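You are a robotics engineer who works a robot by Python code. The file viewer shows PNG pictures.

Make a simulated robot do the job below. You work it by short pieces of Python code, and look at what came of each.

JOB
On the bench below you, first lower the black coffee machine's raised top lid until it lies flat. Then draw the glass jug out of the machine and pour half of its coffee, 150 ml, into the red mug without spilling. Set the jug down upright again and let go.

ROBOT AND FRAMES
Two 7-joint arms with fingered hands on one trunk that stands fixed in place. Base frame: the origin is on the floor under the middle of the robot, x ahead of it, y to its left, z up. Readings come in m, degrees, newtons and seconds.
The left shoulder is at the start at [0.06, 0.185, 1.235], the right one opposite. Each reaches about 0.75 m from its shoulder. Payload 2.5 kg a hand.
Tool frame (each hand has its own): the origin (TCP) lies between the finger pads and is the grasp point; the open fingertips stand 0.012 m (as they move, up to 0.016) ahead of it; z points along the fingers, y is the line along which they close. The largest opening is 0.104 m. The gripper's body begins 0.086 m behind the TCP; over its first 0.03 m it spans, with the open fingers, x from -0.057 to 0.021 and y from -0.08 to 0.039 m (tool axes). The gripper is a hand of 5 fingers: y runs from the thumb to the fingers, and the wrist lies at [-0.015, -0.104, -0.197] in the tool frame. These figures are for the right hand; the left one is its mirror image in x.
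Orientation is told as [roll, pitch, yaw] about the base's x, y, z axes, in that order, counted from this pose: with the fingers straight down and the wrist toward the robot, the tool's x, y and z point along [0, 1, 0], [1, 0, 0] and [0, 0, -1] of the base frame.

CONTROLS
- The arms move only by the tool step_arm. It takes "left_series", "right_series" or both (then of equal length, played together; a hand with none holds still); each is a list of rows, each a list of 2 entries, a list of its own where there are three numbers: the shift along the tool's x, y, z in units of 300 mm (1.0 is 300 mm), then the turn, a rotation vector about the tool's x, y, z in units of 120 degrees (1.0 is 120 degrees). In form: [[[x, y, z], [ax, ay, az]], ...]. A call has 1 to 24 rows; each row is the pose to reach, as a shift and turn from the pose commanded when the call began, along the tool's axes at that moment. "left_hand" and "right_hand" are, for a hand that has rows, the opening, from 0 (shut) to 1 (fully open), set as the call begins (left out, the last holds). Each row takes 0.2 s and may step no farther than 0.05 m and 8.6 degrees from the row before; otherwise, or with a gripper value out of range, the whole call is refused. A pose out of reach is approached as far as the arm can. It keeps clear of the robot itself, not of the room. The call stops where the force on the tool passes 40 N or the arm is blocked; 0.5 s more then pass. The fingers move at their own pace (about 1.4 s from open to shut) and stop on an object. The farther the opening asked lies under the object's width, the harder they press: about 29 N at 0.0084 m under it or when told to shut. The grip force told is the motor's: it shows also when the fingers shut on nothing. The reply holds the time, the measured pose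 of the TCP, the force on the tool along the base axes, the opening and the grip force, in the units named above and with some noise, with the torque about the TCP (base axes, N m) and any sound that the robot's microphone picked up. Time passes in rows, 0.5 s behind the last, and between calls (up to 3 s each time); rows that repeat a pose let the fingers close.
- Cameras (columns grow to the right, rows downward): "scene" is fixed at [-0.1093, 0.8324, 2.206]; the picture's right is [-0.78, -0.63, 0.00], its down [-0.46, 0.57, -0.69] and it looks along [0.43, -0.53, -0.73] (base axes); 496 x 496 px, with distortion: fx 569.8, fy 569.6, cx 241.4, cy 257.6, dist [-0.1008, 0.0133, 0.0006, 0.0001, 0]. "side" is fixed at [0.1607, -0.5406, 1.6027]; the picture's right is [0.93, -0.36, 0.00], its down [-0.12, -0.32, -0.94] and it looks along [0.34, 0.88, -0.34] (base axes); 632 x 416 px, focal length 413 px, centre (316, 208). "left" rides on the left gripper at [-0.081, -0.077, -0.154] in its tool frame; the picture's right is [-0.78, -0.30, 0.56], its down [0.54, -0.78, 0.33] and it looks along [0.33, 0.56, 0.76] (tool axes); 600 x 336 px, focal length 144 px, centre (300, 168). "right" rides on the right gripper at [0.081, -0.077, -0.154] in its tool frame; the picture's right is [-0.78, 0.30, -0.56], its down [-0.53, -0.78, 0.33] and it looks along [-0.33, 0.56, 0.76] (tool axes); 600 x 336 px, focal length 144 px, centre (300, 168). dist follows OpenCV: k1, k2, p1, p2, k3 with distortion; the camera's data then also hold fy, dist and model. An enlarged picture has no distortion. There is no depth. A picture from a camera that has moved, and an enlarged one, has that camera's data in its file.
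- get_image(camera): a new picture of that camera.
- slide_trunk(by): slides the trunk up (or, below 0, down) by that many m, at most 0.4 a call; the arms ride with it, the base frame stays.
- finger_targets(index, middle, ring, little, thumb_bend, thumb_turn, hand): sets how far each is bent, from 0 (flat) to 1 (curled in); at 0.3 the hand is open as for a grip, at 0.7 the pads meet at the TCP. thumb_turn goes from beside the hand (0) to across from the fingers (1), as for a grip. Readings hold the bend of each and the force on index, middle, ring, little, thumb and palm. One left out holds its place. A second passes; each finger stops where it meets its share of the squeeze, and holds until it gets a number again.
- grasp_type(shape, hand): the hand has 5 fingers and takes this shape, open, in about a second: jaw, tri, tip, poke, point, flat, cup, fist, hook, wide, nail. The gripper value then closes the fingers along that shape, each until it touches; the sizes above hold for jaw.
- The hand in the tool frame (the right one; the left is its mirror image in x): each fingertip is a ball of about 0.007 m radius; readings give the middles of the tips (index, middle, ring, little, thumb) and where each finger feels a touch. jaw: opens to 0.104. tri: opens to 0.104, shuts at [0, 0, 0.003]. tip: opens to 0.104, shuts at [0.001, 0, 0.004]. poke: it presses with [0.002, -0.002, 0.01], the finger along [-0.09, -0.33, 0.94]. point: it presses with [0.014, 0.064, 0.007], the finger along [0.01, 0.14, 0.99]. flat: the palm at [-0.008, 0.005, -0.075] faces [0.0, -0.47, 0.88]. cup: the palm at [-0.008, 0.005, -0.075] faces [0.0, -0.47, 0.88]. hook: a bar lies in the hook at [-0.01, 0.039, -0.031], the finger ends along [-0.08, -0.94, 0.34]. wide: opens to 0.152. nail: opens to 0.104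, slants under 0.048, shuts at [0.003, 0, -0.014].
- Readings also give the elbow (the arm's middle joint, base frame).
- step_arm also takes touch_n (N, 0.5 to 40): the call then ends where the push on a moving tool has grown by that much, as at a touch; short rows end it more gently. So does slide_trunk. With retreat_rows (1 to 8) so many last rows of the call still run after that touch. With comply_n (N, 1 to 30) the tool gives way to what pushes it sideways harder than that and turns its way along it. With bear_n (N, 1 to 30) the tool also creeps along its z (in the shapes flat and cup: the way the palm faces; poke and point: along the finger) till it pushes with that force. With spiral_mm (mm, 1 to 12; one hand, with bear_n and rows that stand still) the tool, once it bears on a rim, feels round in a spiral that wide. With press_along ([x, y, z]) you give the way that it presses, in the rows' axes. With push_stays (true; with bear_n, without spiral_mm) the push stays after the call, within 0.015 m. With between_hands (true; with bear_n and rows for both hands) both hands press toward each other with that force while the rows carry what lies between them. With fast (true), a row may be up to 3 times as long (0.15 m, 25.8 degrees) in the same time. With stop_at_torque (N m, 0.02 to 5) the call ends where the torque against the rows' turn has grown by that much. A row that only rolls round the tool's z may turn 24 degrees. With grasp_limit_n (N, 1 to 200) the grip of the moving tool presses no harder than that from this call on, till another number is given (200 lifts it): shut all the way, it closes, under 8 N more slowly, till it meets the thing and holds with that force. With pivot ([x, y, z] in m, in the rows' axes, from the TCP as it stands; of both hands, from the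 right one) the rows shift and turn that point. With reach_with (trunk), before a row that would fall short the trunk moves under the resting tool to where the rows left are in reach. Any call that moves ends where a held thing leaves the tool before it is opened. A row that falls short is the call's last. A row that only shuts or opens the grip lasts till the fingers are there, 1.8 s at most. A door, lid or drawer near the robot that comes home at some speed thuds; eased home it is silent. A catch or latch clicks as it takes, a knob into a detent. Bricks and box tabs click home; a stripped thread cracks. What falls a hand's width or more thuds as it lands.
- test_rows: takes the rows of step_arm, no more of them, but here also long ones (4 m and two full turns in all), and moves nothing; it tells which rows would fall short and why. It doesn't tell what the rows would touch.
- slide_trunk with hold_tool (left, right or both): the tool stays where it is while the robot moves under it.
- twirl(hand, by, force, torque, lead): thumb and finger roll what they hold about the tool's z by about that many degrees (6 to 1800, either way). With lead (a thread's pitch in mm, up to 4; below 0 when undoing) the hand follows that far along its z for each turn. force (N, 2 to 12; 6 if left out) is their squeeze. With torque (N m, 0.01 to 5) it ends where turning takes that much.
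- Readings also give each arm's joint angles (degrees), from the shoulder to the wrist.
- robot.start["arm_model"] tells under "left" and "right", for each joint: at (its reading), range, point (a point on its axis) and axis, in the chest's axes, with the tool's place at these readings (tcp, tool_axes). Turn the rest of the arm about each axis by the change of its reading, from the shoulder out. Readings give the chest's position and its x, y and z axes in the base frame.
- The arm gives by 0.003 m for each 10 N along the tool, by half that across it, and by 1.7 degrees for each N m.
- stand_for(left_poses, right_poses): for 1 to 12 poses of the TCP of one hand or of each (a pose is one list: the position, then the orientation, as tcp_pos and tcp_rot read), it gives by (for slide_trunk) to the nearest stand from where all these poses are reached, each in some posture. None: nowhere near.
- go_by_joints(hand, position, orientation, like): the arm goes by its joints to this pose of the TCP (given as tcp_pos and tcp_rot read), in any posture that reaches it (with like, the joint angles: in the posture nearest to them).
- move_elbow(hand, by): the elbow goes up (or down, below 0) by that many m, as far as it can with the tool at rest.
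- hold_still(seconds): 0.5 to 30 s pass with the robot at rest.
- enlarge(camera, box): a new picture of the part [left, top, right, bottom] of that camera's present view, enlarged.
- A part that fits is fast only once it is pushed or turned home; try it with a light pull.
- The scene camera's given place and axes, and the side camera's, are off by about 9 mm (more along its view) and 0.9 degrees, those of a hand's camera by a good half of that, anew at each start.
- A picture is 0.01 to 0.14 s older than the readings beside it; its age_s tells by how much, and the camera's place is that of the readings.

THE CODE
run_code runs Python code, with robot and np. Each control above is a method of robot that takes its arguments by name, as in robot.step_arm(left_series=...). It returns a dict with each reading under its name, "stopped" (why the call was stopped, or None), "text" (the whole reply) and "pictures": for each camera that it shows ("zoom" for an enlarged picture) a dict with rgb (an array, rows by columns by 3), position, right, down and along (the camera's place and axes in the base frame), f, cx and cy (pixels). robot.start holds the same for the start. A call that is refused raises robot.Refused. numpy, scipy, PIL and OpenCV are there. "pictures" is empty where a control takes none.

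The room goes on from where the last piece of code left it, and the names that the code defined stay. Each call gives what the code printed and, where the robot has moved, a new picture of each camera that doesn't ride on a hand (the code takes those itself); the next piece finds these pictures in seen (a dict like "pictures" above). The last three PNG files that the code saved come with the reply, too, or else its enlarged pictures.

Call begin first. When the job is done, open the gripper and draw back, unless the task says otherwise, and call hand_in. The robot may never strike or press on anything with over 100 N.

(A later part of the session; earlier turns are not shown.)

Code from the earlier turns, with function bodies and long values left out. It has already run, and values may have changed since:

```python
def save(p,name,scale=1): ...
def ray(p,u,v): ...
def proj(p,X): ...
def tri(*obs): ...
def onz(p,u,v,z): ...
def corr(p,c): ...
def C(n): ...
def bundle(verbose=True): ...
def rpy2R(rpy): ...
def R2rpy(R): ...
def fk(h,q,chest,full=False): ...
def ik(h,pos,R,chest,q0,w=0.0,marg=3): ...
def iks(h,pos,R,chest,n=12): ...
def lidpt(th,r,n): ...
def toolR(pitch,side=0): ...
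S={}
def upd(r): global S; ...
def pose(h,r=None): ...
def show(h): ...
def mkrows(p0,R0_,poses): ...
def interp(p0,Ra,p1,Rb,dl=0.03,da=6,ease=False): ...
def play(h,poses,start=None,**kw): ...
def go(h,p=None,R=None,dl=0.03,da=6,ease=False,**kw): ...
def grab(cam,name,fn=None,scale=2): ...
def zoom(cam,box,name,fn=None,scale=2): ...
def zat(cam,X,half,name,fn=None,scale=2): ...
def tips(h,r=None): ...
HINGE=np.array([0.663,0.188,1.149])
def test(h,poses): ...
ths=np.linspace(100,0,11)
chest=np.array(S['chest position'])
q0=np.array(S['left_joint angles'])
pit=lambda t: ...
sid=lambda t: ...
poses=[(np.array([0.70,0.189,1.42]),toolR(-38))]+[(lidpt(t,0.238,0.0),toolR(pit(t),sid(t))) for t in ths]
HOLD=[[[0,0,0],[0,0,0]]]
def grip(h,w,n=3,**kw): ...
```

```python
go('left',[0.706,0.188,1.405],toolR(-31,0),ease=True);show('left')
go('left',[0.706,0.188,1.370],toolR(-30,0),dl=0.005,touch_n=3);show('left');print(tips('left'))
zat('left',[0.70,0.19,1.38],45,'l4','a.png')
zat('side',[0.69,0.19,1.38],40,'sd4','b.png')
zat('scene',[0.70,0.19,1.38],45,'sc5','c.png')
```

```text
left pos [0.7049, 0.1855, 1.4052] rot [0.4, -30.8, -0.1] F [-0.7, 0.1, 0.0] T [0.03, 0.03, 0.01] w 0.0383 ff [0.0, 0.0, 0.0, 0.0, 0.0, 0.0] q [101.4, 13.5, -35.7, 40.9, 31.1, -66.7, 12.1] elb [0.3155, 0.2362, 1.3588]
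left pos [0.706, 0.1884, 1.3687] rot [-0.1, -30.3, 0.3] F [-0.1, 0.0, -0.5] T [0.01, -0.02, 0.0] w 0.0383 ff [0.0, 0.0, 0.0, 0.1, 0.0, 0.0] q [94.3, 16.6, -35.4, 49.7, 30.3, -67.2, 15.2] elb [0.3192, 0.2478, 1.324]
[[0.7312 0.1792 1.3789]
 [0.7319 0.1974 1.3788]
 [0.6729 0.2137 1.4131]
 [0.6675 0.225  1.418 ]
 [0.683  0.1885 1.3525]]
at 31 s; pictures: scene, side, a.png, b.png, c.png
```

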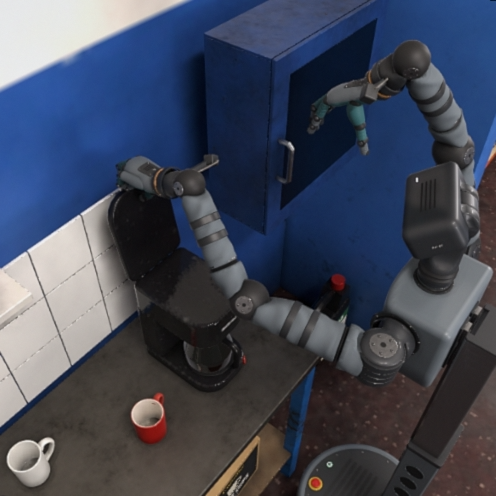

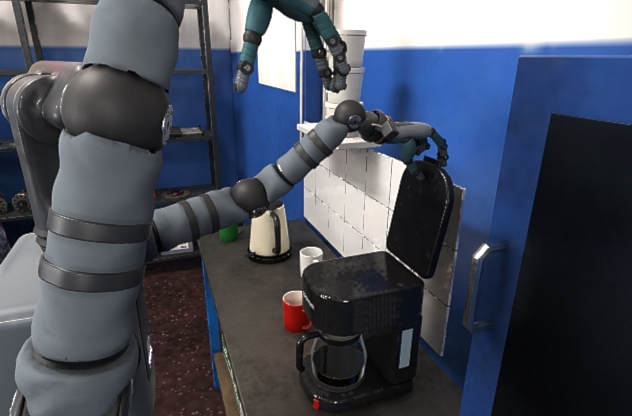

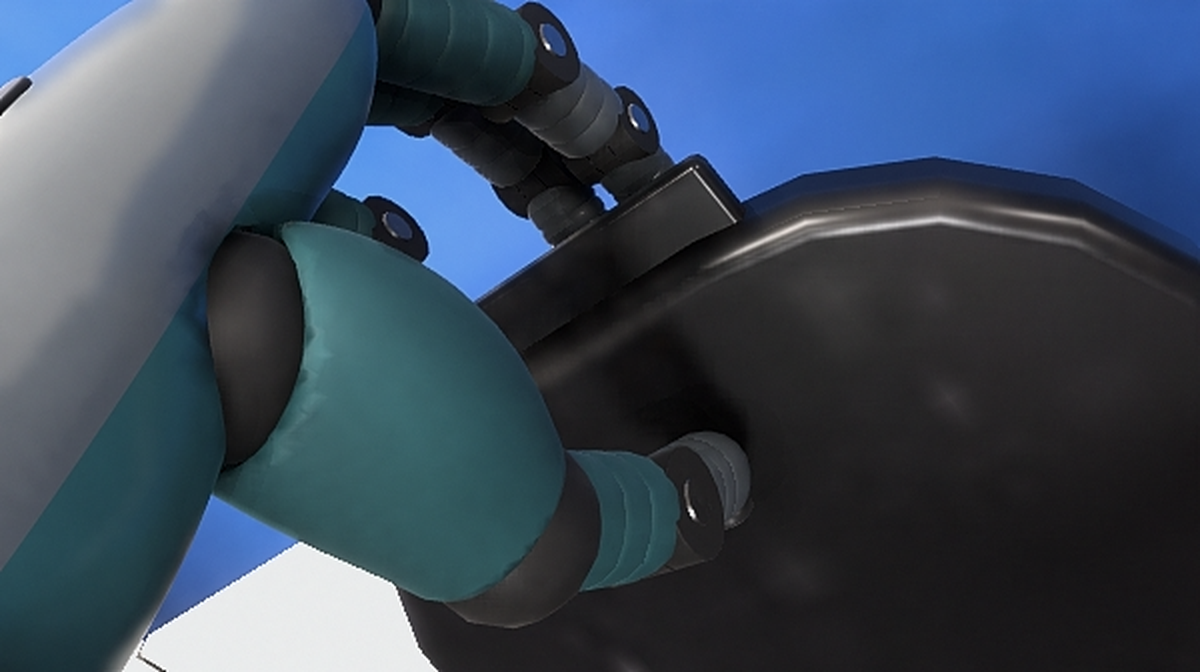

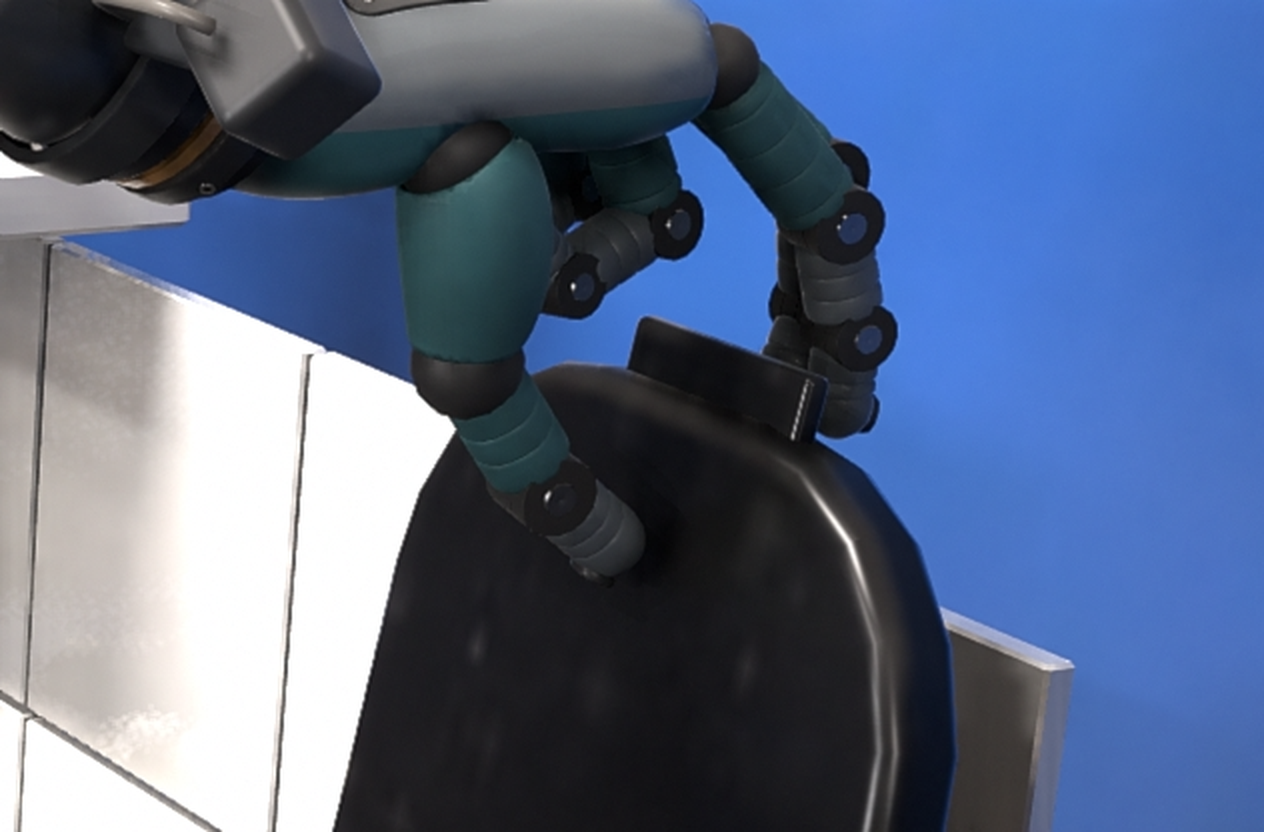

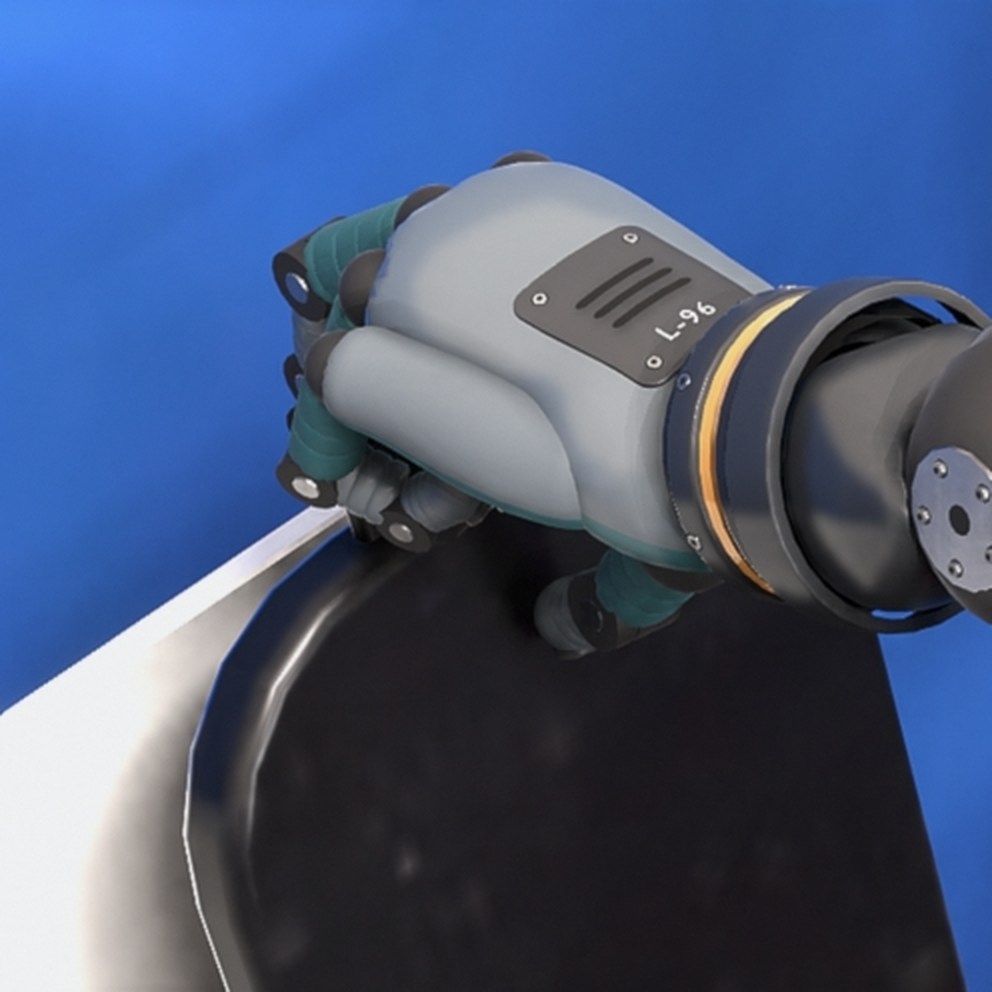

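```python
def polar(X):
    d=np.array(X)-HINGE;return round(float(np.hypot(d[0],d[2])),4),round(float(np.degrees(np.arctan2(d[2],-d[0]))),1)
FO=np.array([0,0.0272,0.004])
print([polar(t) for t in tips('left')])
poses=[]
for t in np.linspace(105.5,84,20):
    R=toolR(np.interp(t,[84,105],[-26,-30]),0);poses.append((lidpt(t,0.238,0)-R@FO,R))
r=play('left',poses,touch_n=6);show('left');print([polar(t) for t in tips('left')])
r=upd(robot.hold_still(seconds=1.5));print(r['text'])
zat('left',pose('left')[0],45,'l4','a.png')
zat('side',pose('left')[0],45,'sd4','b.png')
```

```text
[(0.2398, 106.5), (0.2399, 106.7), (0.2643, 92.1), (0.2691, 91.0), (0.2045, 95.6)]
left pos [0.6106, 0.1883, 1.3769] rot [0.1, -26.4, -0.2] F [-0.3, 0.3, -0.5] T [0.04, 0.03, -0.01] w 0.0381 ff [0.0, 0.0, 0.0, 0.0, 0.1, 0.0] q [89.3, 26.5, -33.1, 80.5, 35.1, -90.6, 24.0] elb [0.3055, 0.2949, 1.3009]
[(0.2378, 83.6), (0.2376, 83.8), (0.2865, 73.3), (0.2931, 72.7), (0.2266, 70.3)]
clock: 36.5
left_tcp_pos: [0.6109, 0.1883, 1.3769]
left_tcp_rot: [0.1, -26.2, -0.2]
left_wrist_force: [-0.2, 0.8, -1.0]
left_mean force: [0.01, 0.04, -0.3]
left_ft_torque: [0.02, -0.02, 0.03]
left_grip_width: 0.0381
left_finger_force: 0.0
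left_shape: tri
left_bend: [0.54, 0.55, 0.95, 0.96, 0.55, 1.0]
left_finger forces: [0.0, 0.0, 0.0, 0.0, 0.1, 0.0]
left_fingertips: [[-0.0093, 0.0269, 0.0039], [0.0089, 0.0275, 0.0044], [0.0254, -0.0061, -0.055], [0.0367, -0.0082, -0.062], [0.0002, -0.028, 0.0024]]
left_joint angles: [89.3, 26.5, -33.1, 80.4, 35.1, -90.6, 23.9]
left_elbow: [0.3055, 0.2949, 1.3009]
right_tcp_pos: [0.3231, -0.0195, 1.5617]
right_tcp_rot: [0.0, 0.2, -0.1]
right_wrist_force: [0.7, 0.7, -0.1]
right_mean force: [-0.02, 0.11, 0.12]
right_ft_torque: [-0.03, 0.02, 0.01]
right_grip_width: 0.1034
right_finger_force: 0.0
right_shape: jaw
right_bend: [0.3, 0.3, 0.3, 0.3, 0.3, 0.97]
right_finger forces: [0.0, 0.0, 0.0, 0.0, 0.1, 0.0]
right_fingertips: [[0.0062, 0.0579, 0.0028], [-0.0109, 0.0591, 0.0035], [-0.0287, 0.0595, -0.0006], [-0.0429, 0.0569, -0.0189], [0.0, -0.0585, 0.002]]
right_joint angles: [165.4, -2.4, -103.1, 30.5, -57.1, 115.5, -143.9]
right_elbow: [0.1329, -0.1542, 1.5497]
trunk travel left (down, up): [-0.845, 0.005]
chest position: [0.0042, 0.0015, 1.2907]
chest axes: [[1.0, 0.0, -0.0035], [0.0, 1.0, -0.001], [0.0035, 0.001, 1.0]]
at 37 s; pictures: scene, side, a.png, b.png
```

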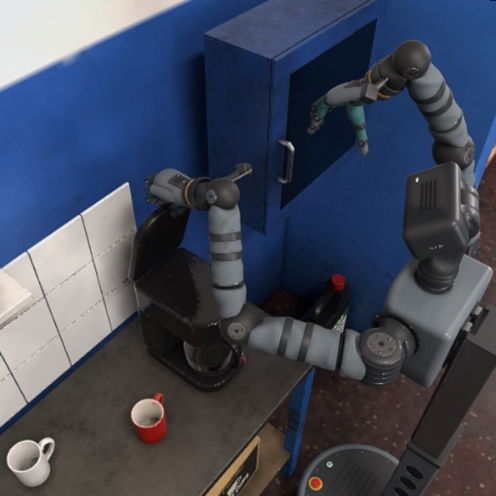

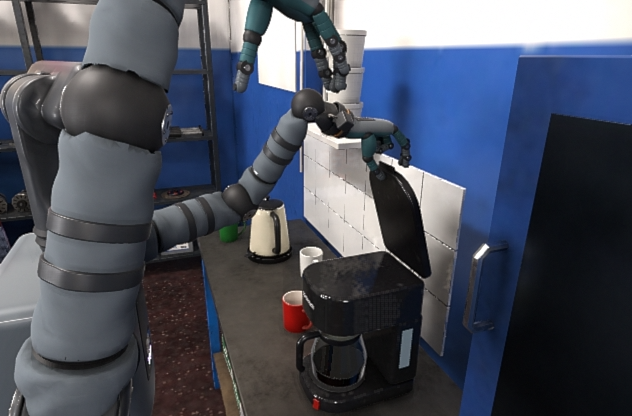

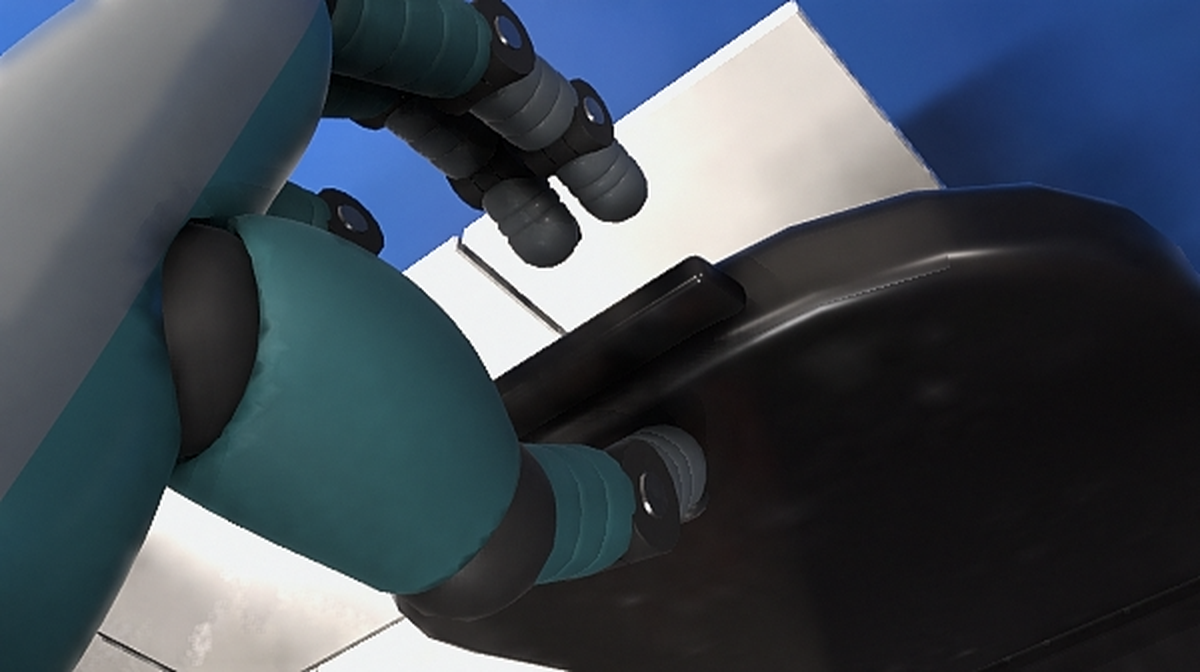

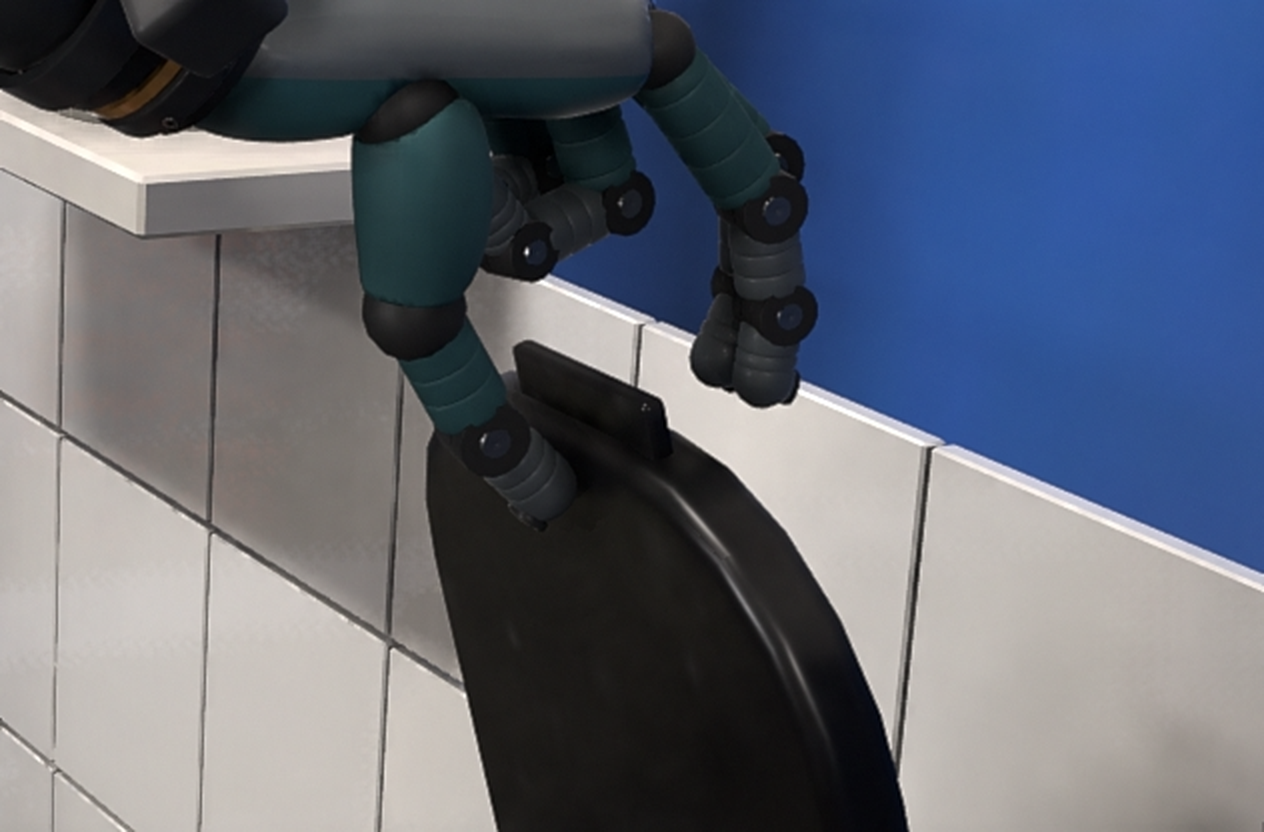

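```python
TO=np.array([0.0002,-0.028,0.0024])
pit=lambda t:np.interp(t,[0,12,35,70],[-72,-70,-56,-26.3])
sid=lambda t:np.interp(t,[0,25,70],[-38,-34,0])
rad=lambda t:np.interp(t,[14,60,70],[0.220,0.220,0.2266])
def tp_(t,r):
    R=toolR(pit(t),sid(t));return (lidpt(t,r,0)-R@TO,R)
poses=[tp_(t,rad(t)) for t in np.linspace(68,14,24)]
r=test('left',poses[::2]+[tp_(8,0.22),tp_(3,0.235),tp_(-4,0.245)])
if 'every row' in r['text']:
    r=play('left',poses[:12]);show('left');print([polar(t) for t in tips('left')])
    zat('left',pose('left')[0],55,'l4','a.png')
    zat('side',pose('left')[0],55,'sd4','b.png')
```

```text
every row is in reach
left fingertips at the last pose, as now bent (base frame): [[0.432, 0.18, 1.187], [0.443, 0.194, 1.184], [0.397, 0.243, 1.163], [0.399, 0.257, 1.161], [0.42, 0.188, 1.134]]
left pos [0.5172, 0.1892, 1.3196] rot [-20.8, -49.4, 0.0] F [-0.8, 0.2, 0.1] T [-0.02, -0.03, 0.02] w 0.039 ff [0.0, 0.1, 0.1, 0.0, 0.4, 0.1] q [39.6, 46.1, -4.0, 126.2, 43.2, -61.3, 35.7] elb [0.1935, 0.3802, 1.1573]
[(0.2298, 56.1), (0.2233, 56.8), (0.2657, 46.8), (0.268, 46.3), (0.2195, 42.3)]
at 40 s; pictures: scene, side, a.png, b.png
```

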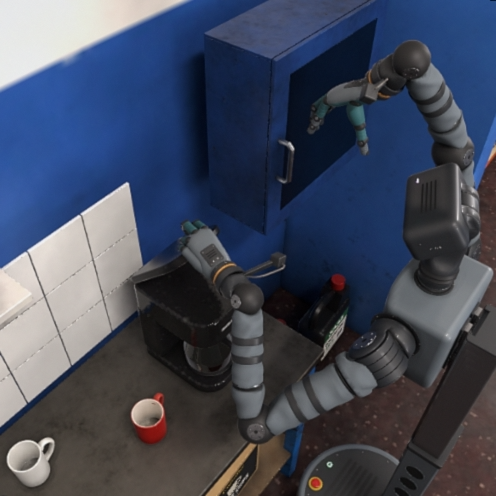

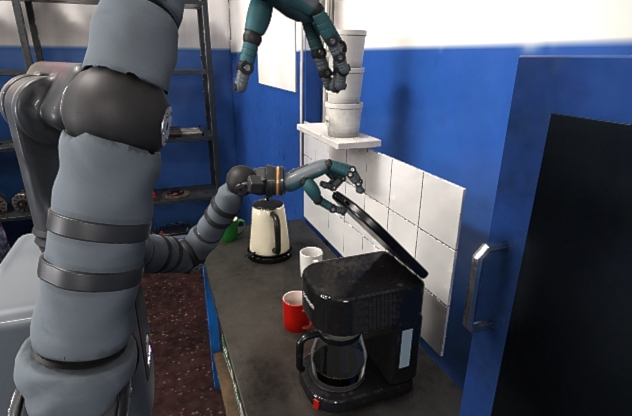

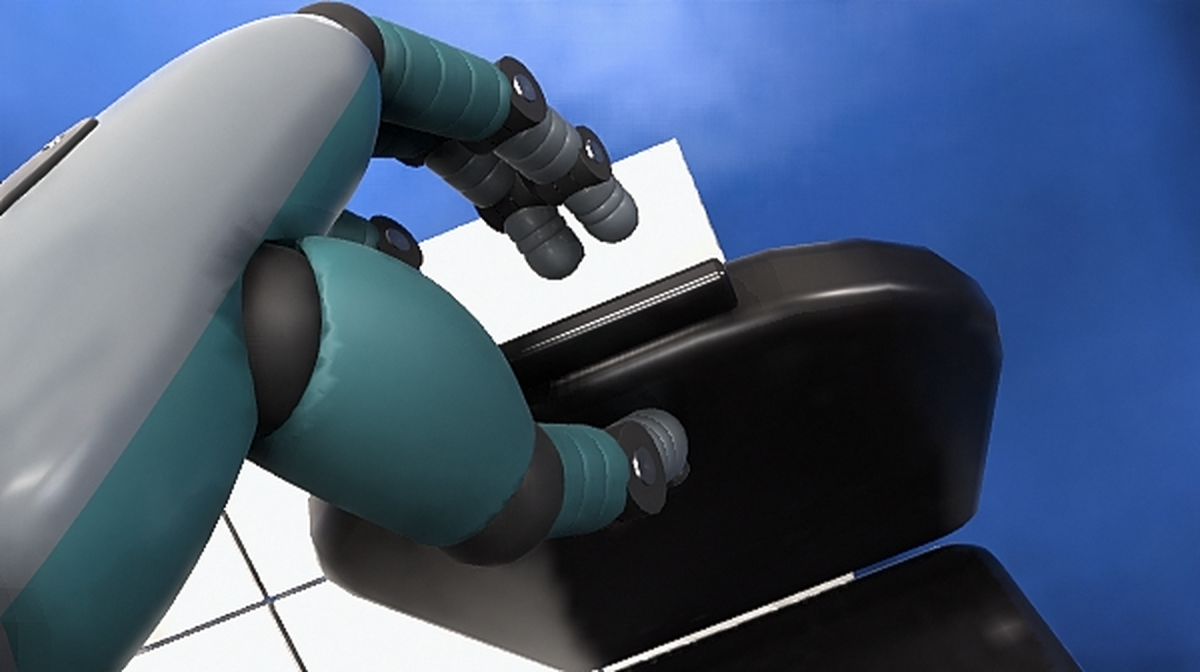

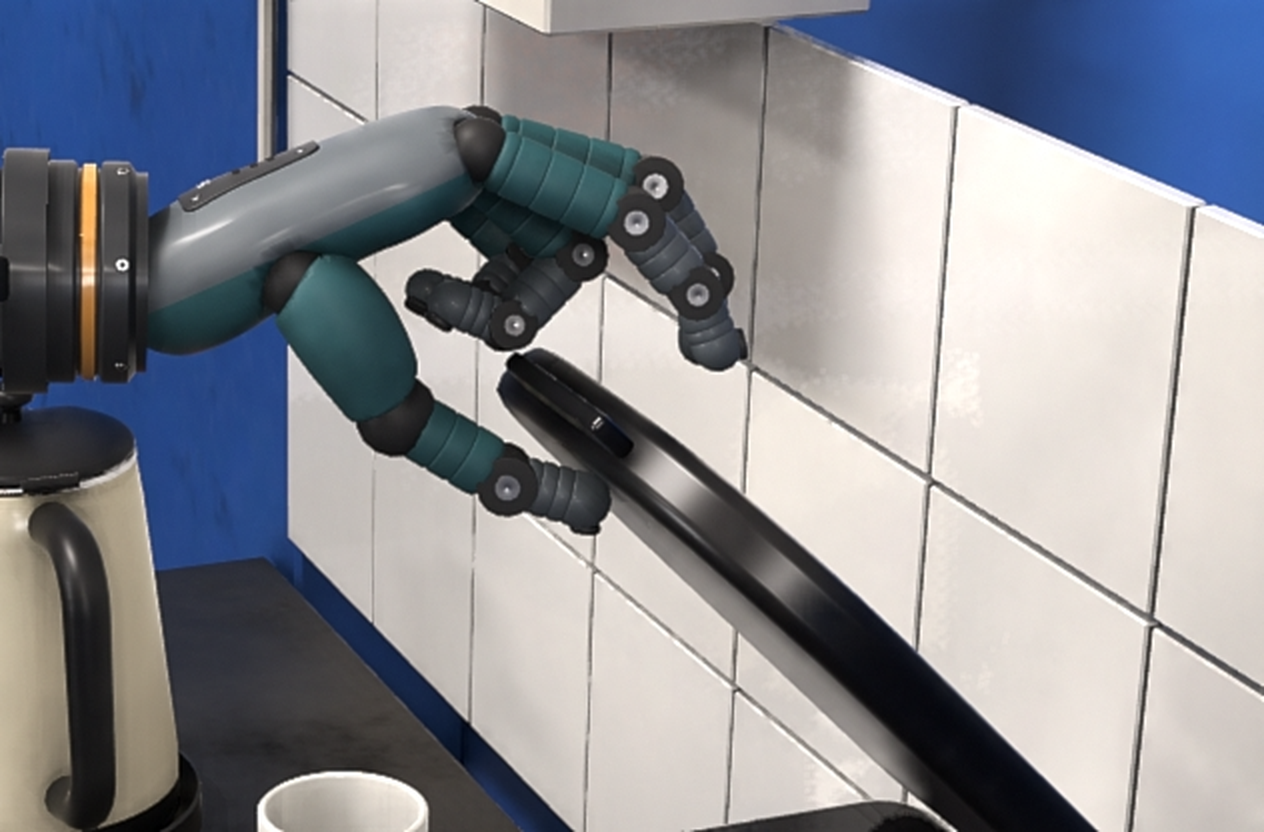

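```python
r=play('left',poses[12:]);show('left');print([polar(t) for t in tips('left')])
r=play('left',[tp_(t,0.221) for t in np.linspace(13,7,6)],touch_n=4);show('left');print([polar(t) for t in tips('left')],tips('left')[4])
zat('left',pose('left')[0],55,'l4','a.png')
zat('side',pose('left')[0],40,'sd4','b.png')
```

```text
left pos [0.4537, 0.19, 1.2323] rot [-35.9, -69.7, 0.6] F [-8.8, 0.7, 2.4] T [0.19, 0.03, 0.35] w 0.0399 ff [0.0, 0.0, 9.9, 0.1, 1.2, 0.1] q [-15.4, 64.2, 4.3, 126.5, 68.5, 14.6, 6.4] elb [0.0466, 0.4314, 1.174]
[(0.2297, 28.4), (0.219, 29.0), (0.257, 20.0), (0.2546, 19.6), (0.2243, 14.5)]
left pos [0.4532, 0.1888, 1.2026] rot [-36.9, -70.3, -0.2] F [-7.2, 2.6, 1.8] T [0.12, -0.01, 0.31] w 0.0387 ff [0.0, 0.1, 8.4, 0.0, 1.0, 0.0] q [-15.1, 67.6, -4.2, 122.3, 61.8, 24.9, 11.4] elb [0.0531, 0.4349, 1.183]
[(0.2182, 21.4), (0.2068, 21.7), (0.2468, 13.3), (0.2446, 13.0), (0.218, 7.1)] [0.4467 0.1874 1.176 ]
at 45 s; pictures: scene, side, a.png, b.png
```

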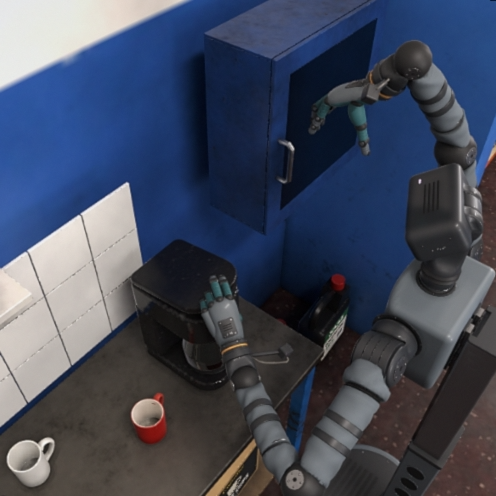

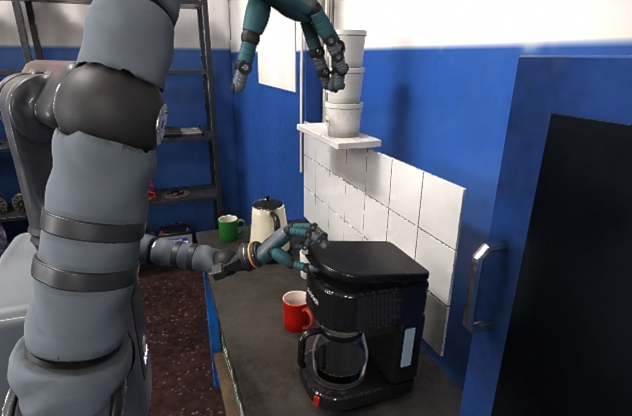

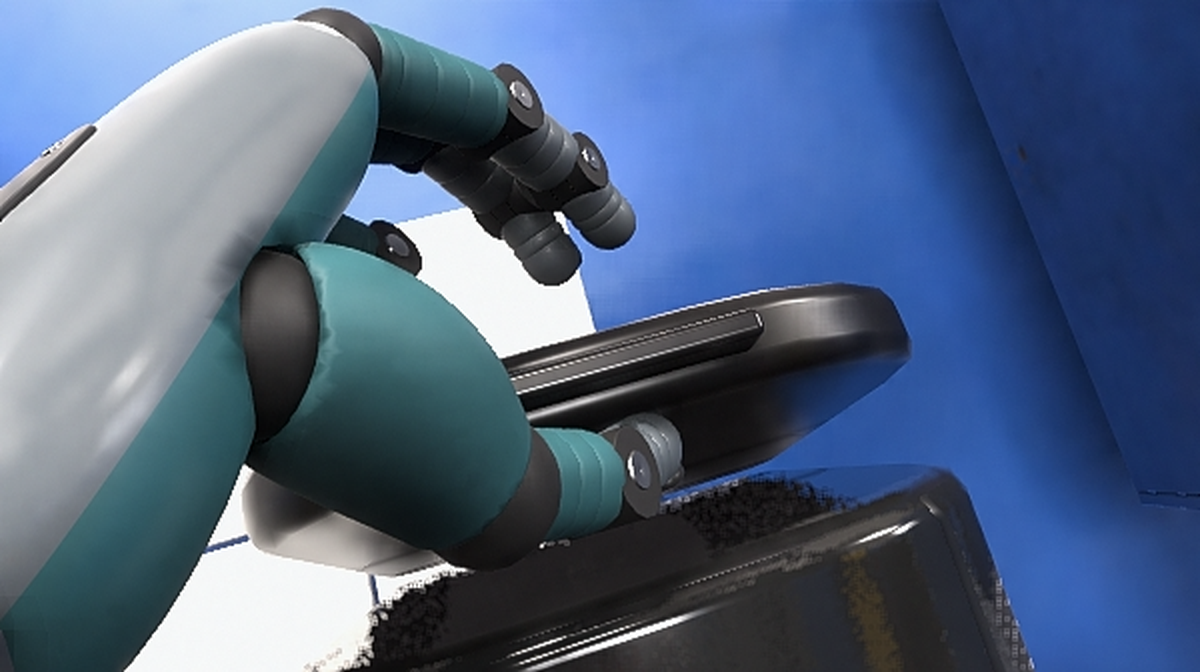

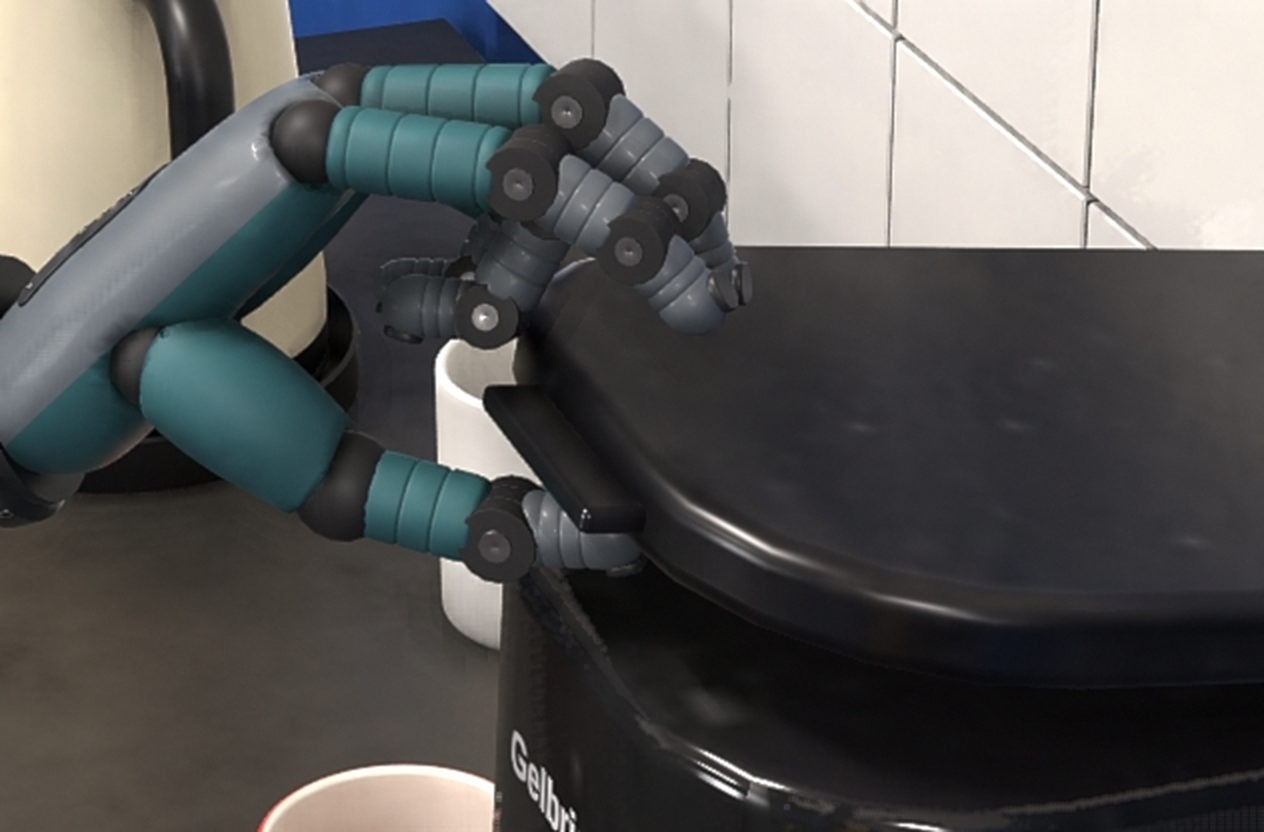

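```python
p,R=pose('left')
go('left',p+[-0.010,0,0],R,dl=0.003);show('left');print([polar(t) for t in tips('left')],tips('left')[4])
r=upd(robot.hold_still(seconds=1.5));print(S['left_mean force'])
zoom('side',[270,300,420,416],'sd5','a.png')
zat('left',pose('left')[0],55,'l4','b.png')
zat('side',pose('left')[0],40,'sd4','c.png')
```

```text
left pos [0.4422, 0.19, 1.2038] rot [-36.9, -70.3, -0.2] F [-7.9, 2.8, 2.2] T [0.12, 0.04, 0.34] w 0.0388 ff [0.0, 0.1, 8.6, 0.0, 0.8, 0.2] q [-20.7, 68.2, 0.0, 124.2, 62.4, 26.1, 10.6] elb [0.0432, 0.4365, 1.1891]
[(0.2289, 20.7), (0.2175, 20.9), (0.258, 12.8), (0.2556, 12.7), (0.2295, 6.9)] [0.4351 0.1877 1.1766]
[-8.48, 0.87, 1.57]
at 47 s; pictures: scene, side, a.png, b.png, c.png
```

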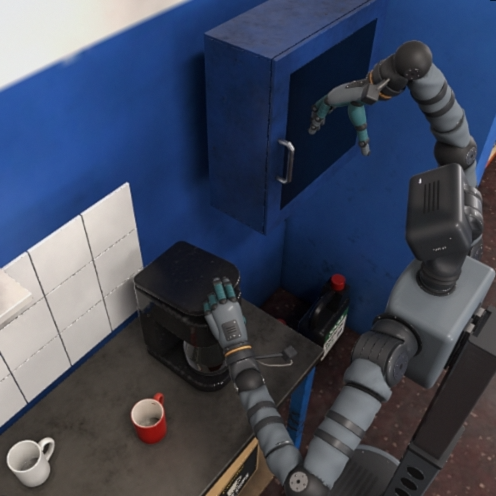

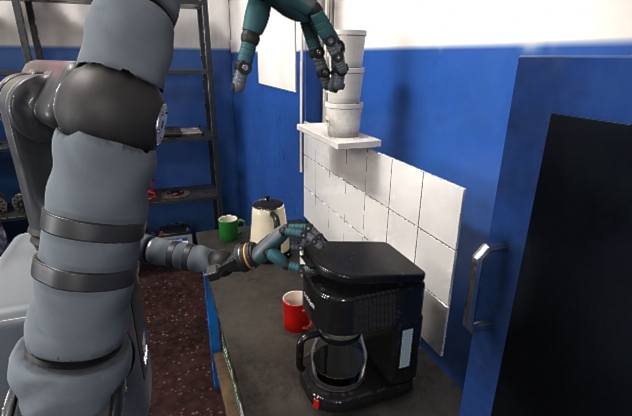

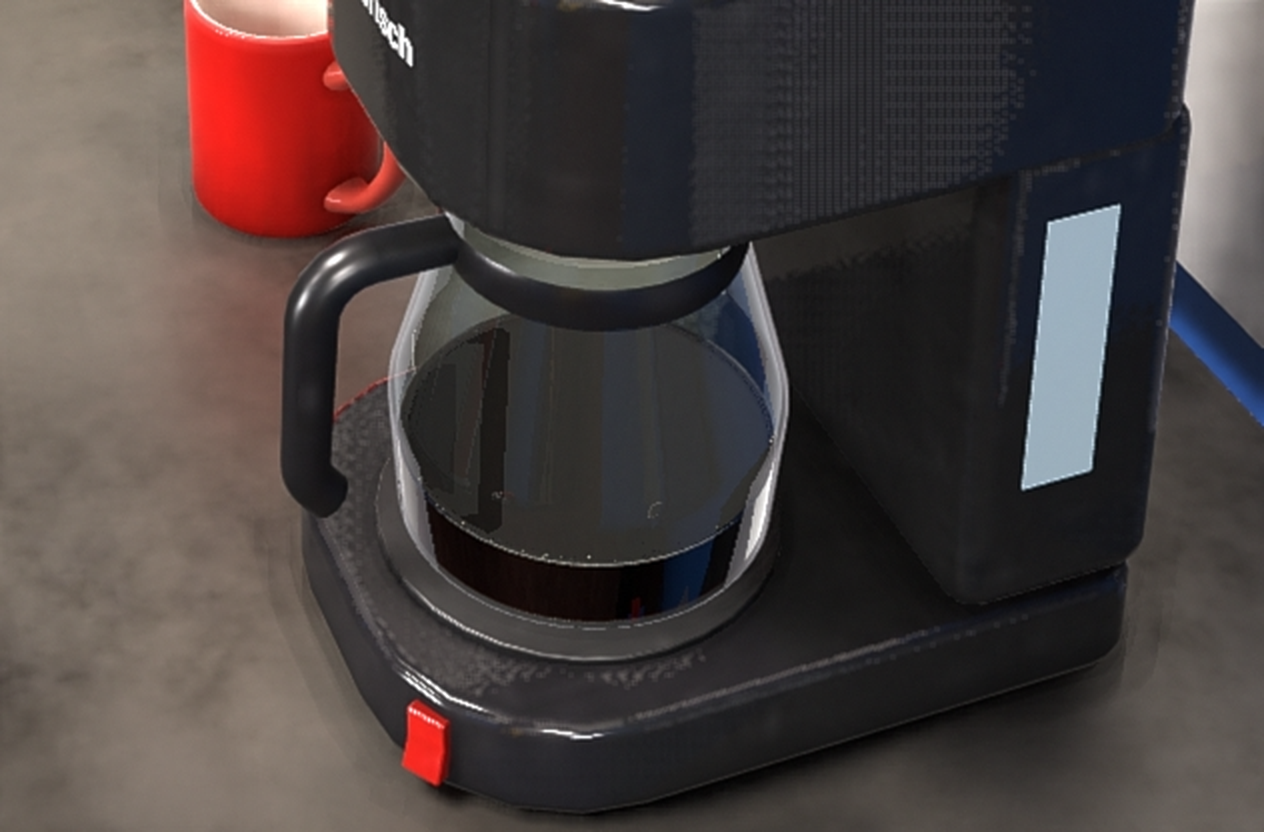

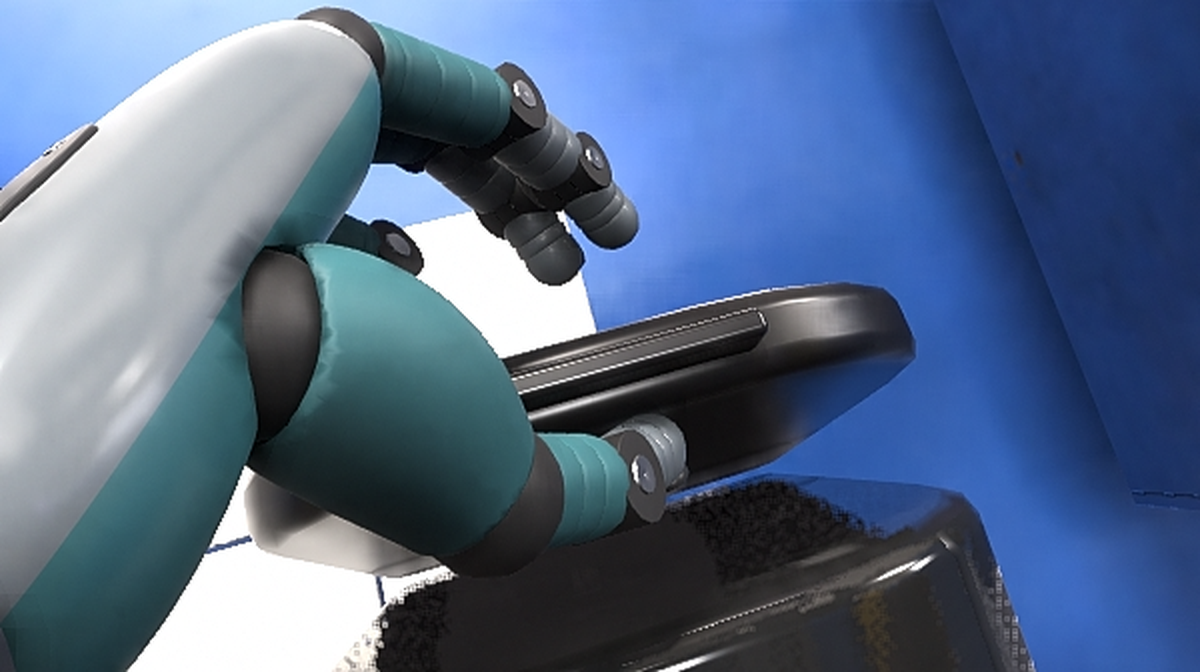

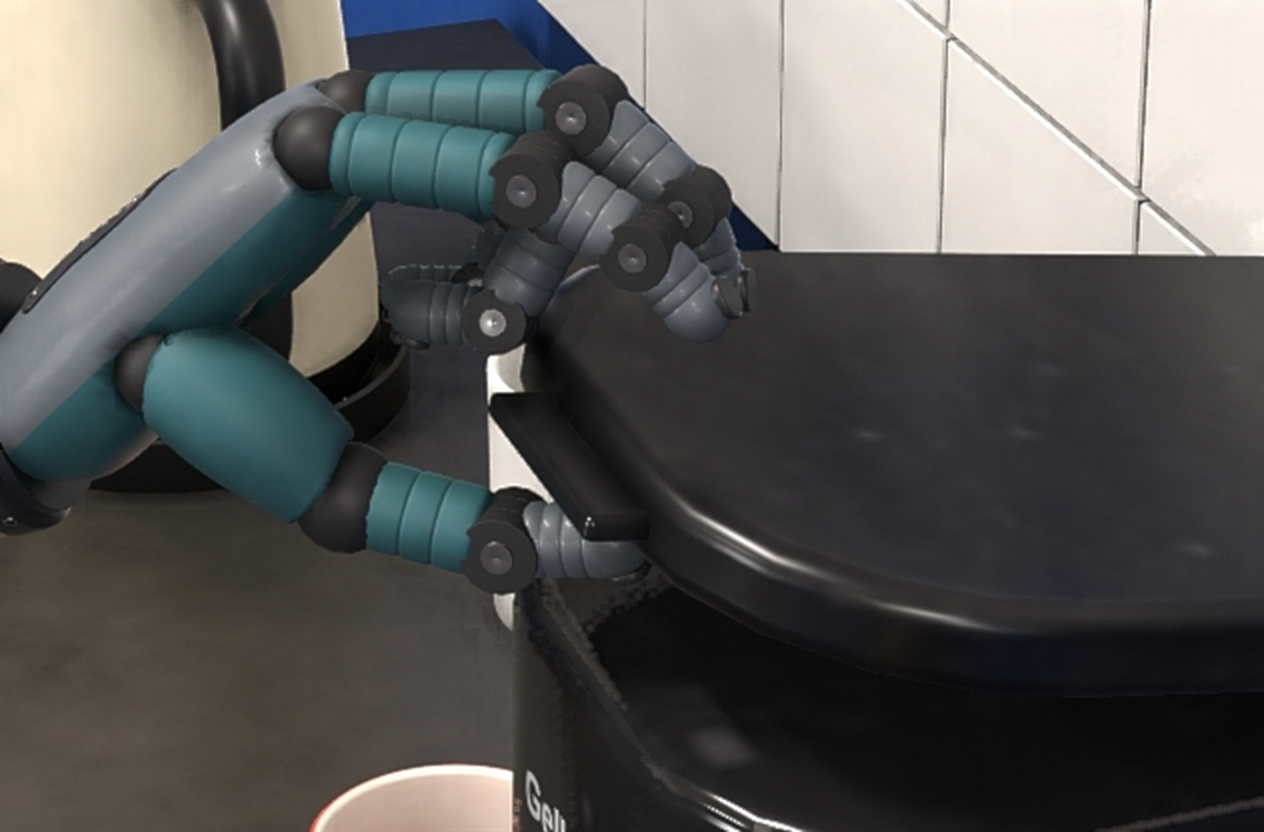

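```python
p,R=pose('left')
go('left',p+[-0.004,0,-0.002],R,dl=0.001);show('left');print([polar(t) for t in tips('left')],tips('left')[4])
r=upd(robot.hold_still(seconds=1.5));print(r['text'][:900])
zat('left',pose('left')[0],45,'l4','b.png')
zat('side',pose('left')[0],35,'sd4','c.png')
zoom('side',[270,300,420,416],'sd5','a.png')
```

```text
left pos [0.4407, 0.189, 1.1985] rot [-37.0, -70.0, -0.2] F [-4.4, 1.3, 0.6] T [0.08, 0.02, 0.18] w 0.0404 ff [0.1, 0.1, 4.6, 0.0, 0.8, 0.0] q [-22.4, 68.3, 0.5, 124.5, 62.0, 27.0, 10.6] elb [0.0399, 0.4357, 1.188]
[(0.2284, 19.3), (0.2169, 19.5), (0.2569, 11.9), (0.2558, 11.5), (0.2307, 5.5)] [0.4333 0.1871 1.1712]
clock: 50.2
left_tcp_pos: [0.4411, 0.1886, 1.1983]
left_tcp_rot: [-36.5, -70.1, -0.6]
left_wrist_force: [-3.8, 0.4, 0.6]
left_mean force: [-3.84, 1.76, 0.39]
left_ft_torque: [0.11, 0.0, 0.16]
left_grip_width: 0.0391
left_finger_force: 0.0
left_shape: tri
left_bend: [0.54, 0.55, 0.95, 0.96, 0.55, 1.0]
left_finger forces: [0.0, 0.0, 4.3, 0.0, 1.8, 0.0]
left_fingertips: [[-0.0093, 0.0269, 0.0039], [0.0089, 0.0275, 0.0044], [0.0249, -0.0069, -0.0546], [0.0367, -0.0082, -0.062], [0.0009, -0.0285, 0.0029]]
left_touch: [-, -, [0.0289, -0.0047, -0.0328], -, [-0.0011, -0.022, 0.0028]]
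left_joint angles: [-22.3, 68.6, 0.4, 124.4, 61.8, 27.1, 10.8]
left_elbow: [0.0406, 0.4365, 1.1922]
right_tcp_pos: [0.3226, -0.0187, 1.5617]
right_tcp_rot: [0.0, 0.2, -0.1]
right_wrist_force: [0.4, -0.2, -0.5]
right_mean force: [-0.11, 0.0, 0.15]
right_ft_torque: [-0.02, 0.01, 0.01]
right_grip_width: 0.1034
right_fi
at 50 s; pictures: scene, side, b.png, c.png, a.png
```

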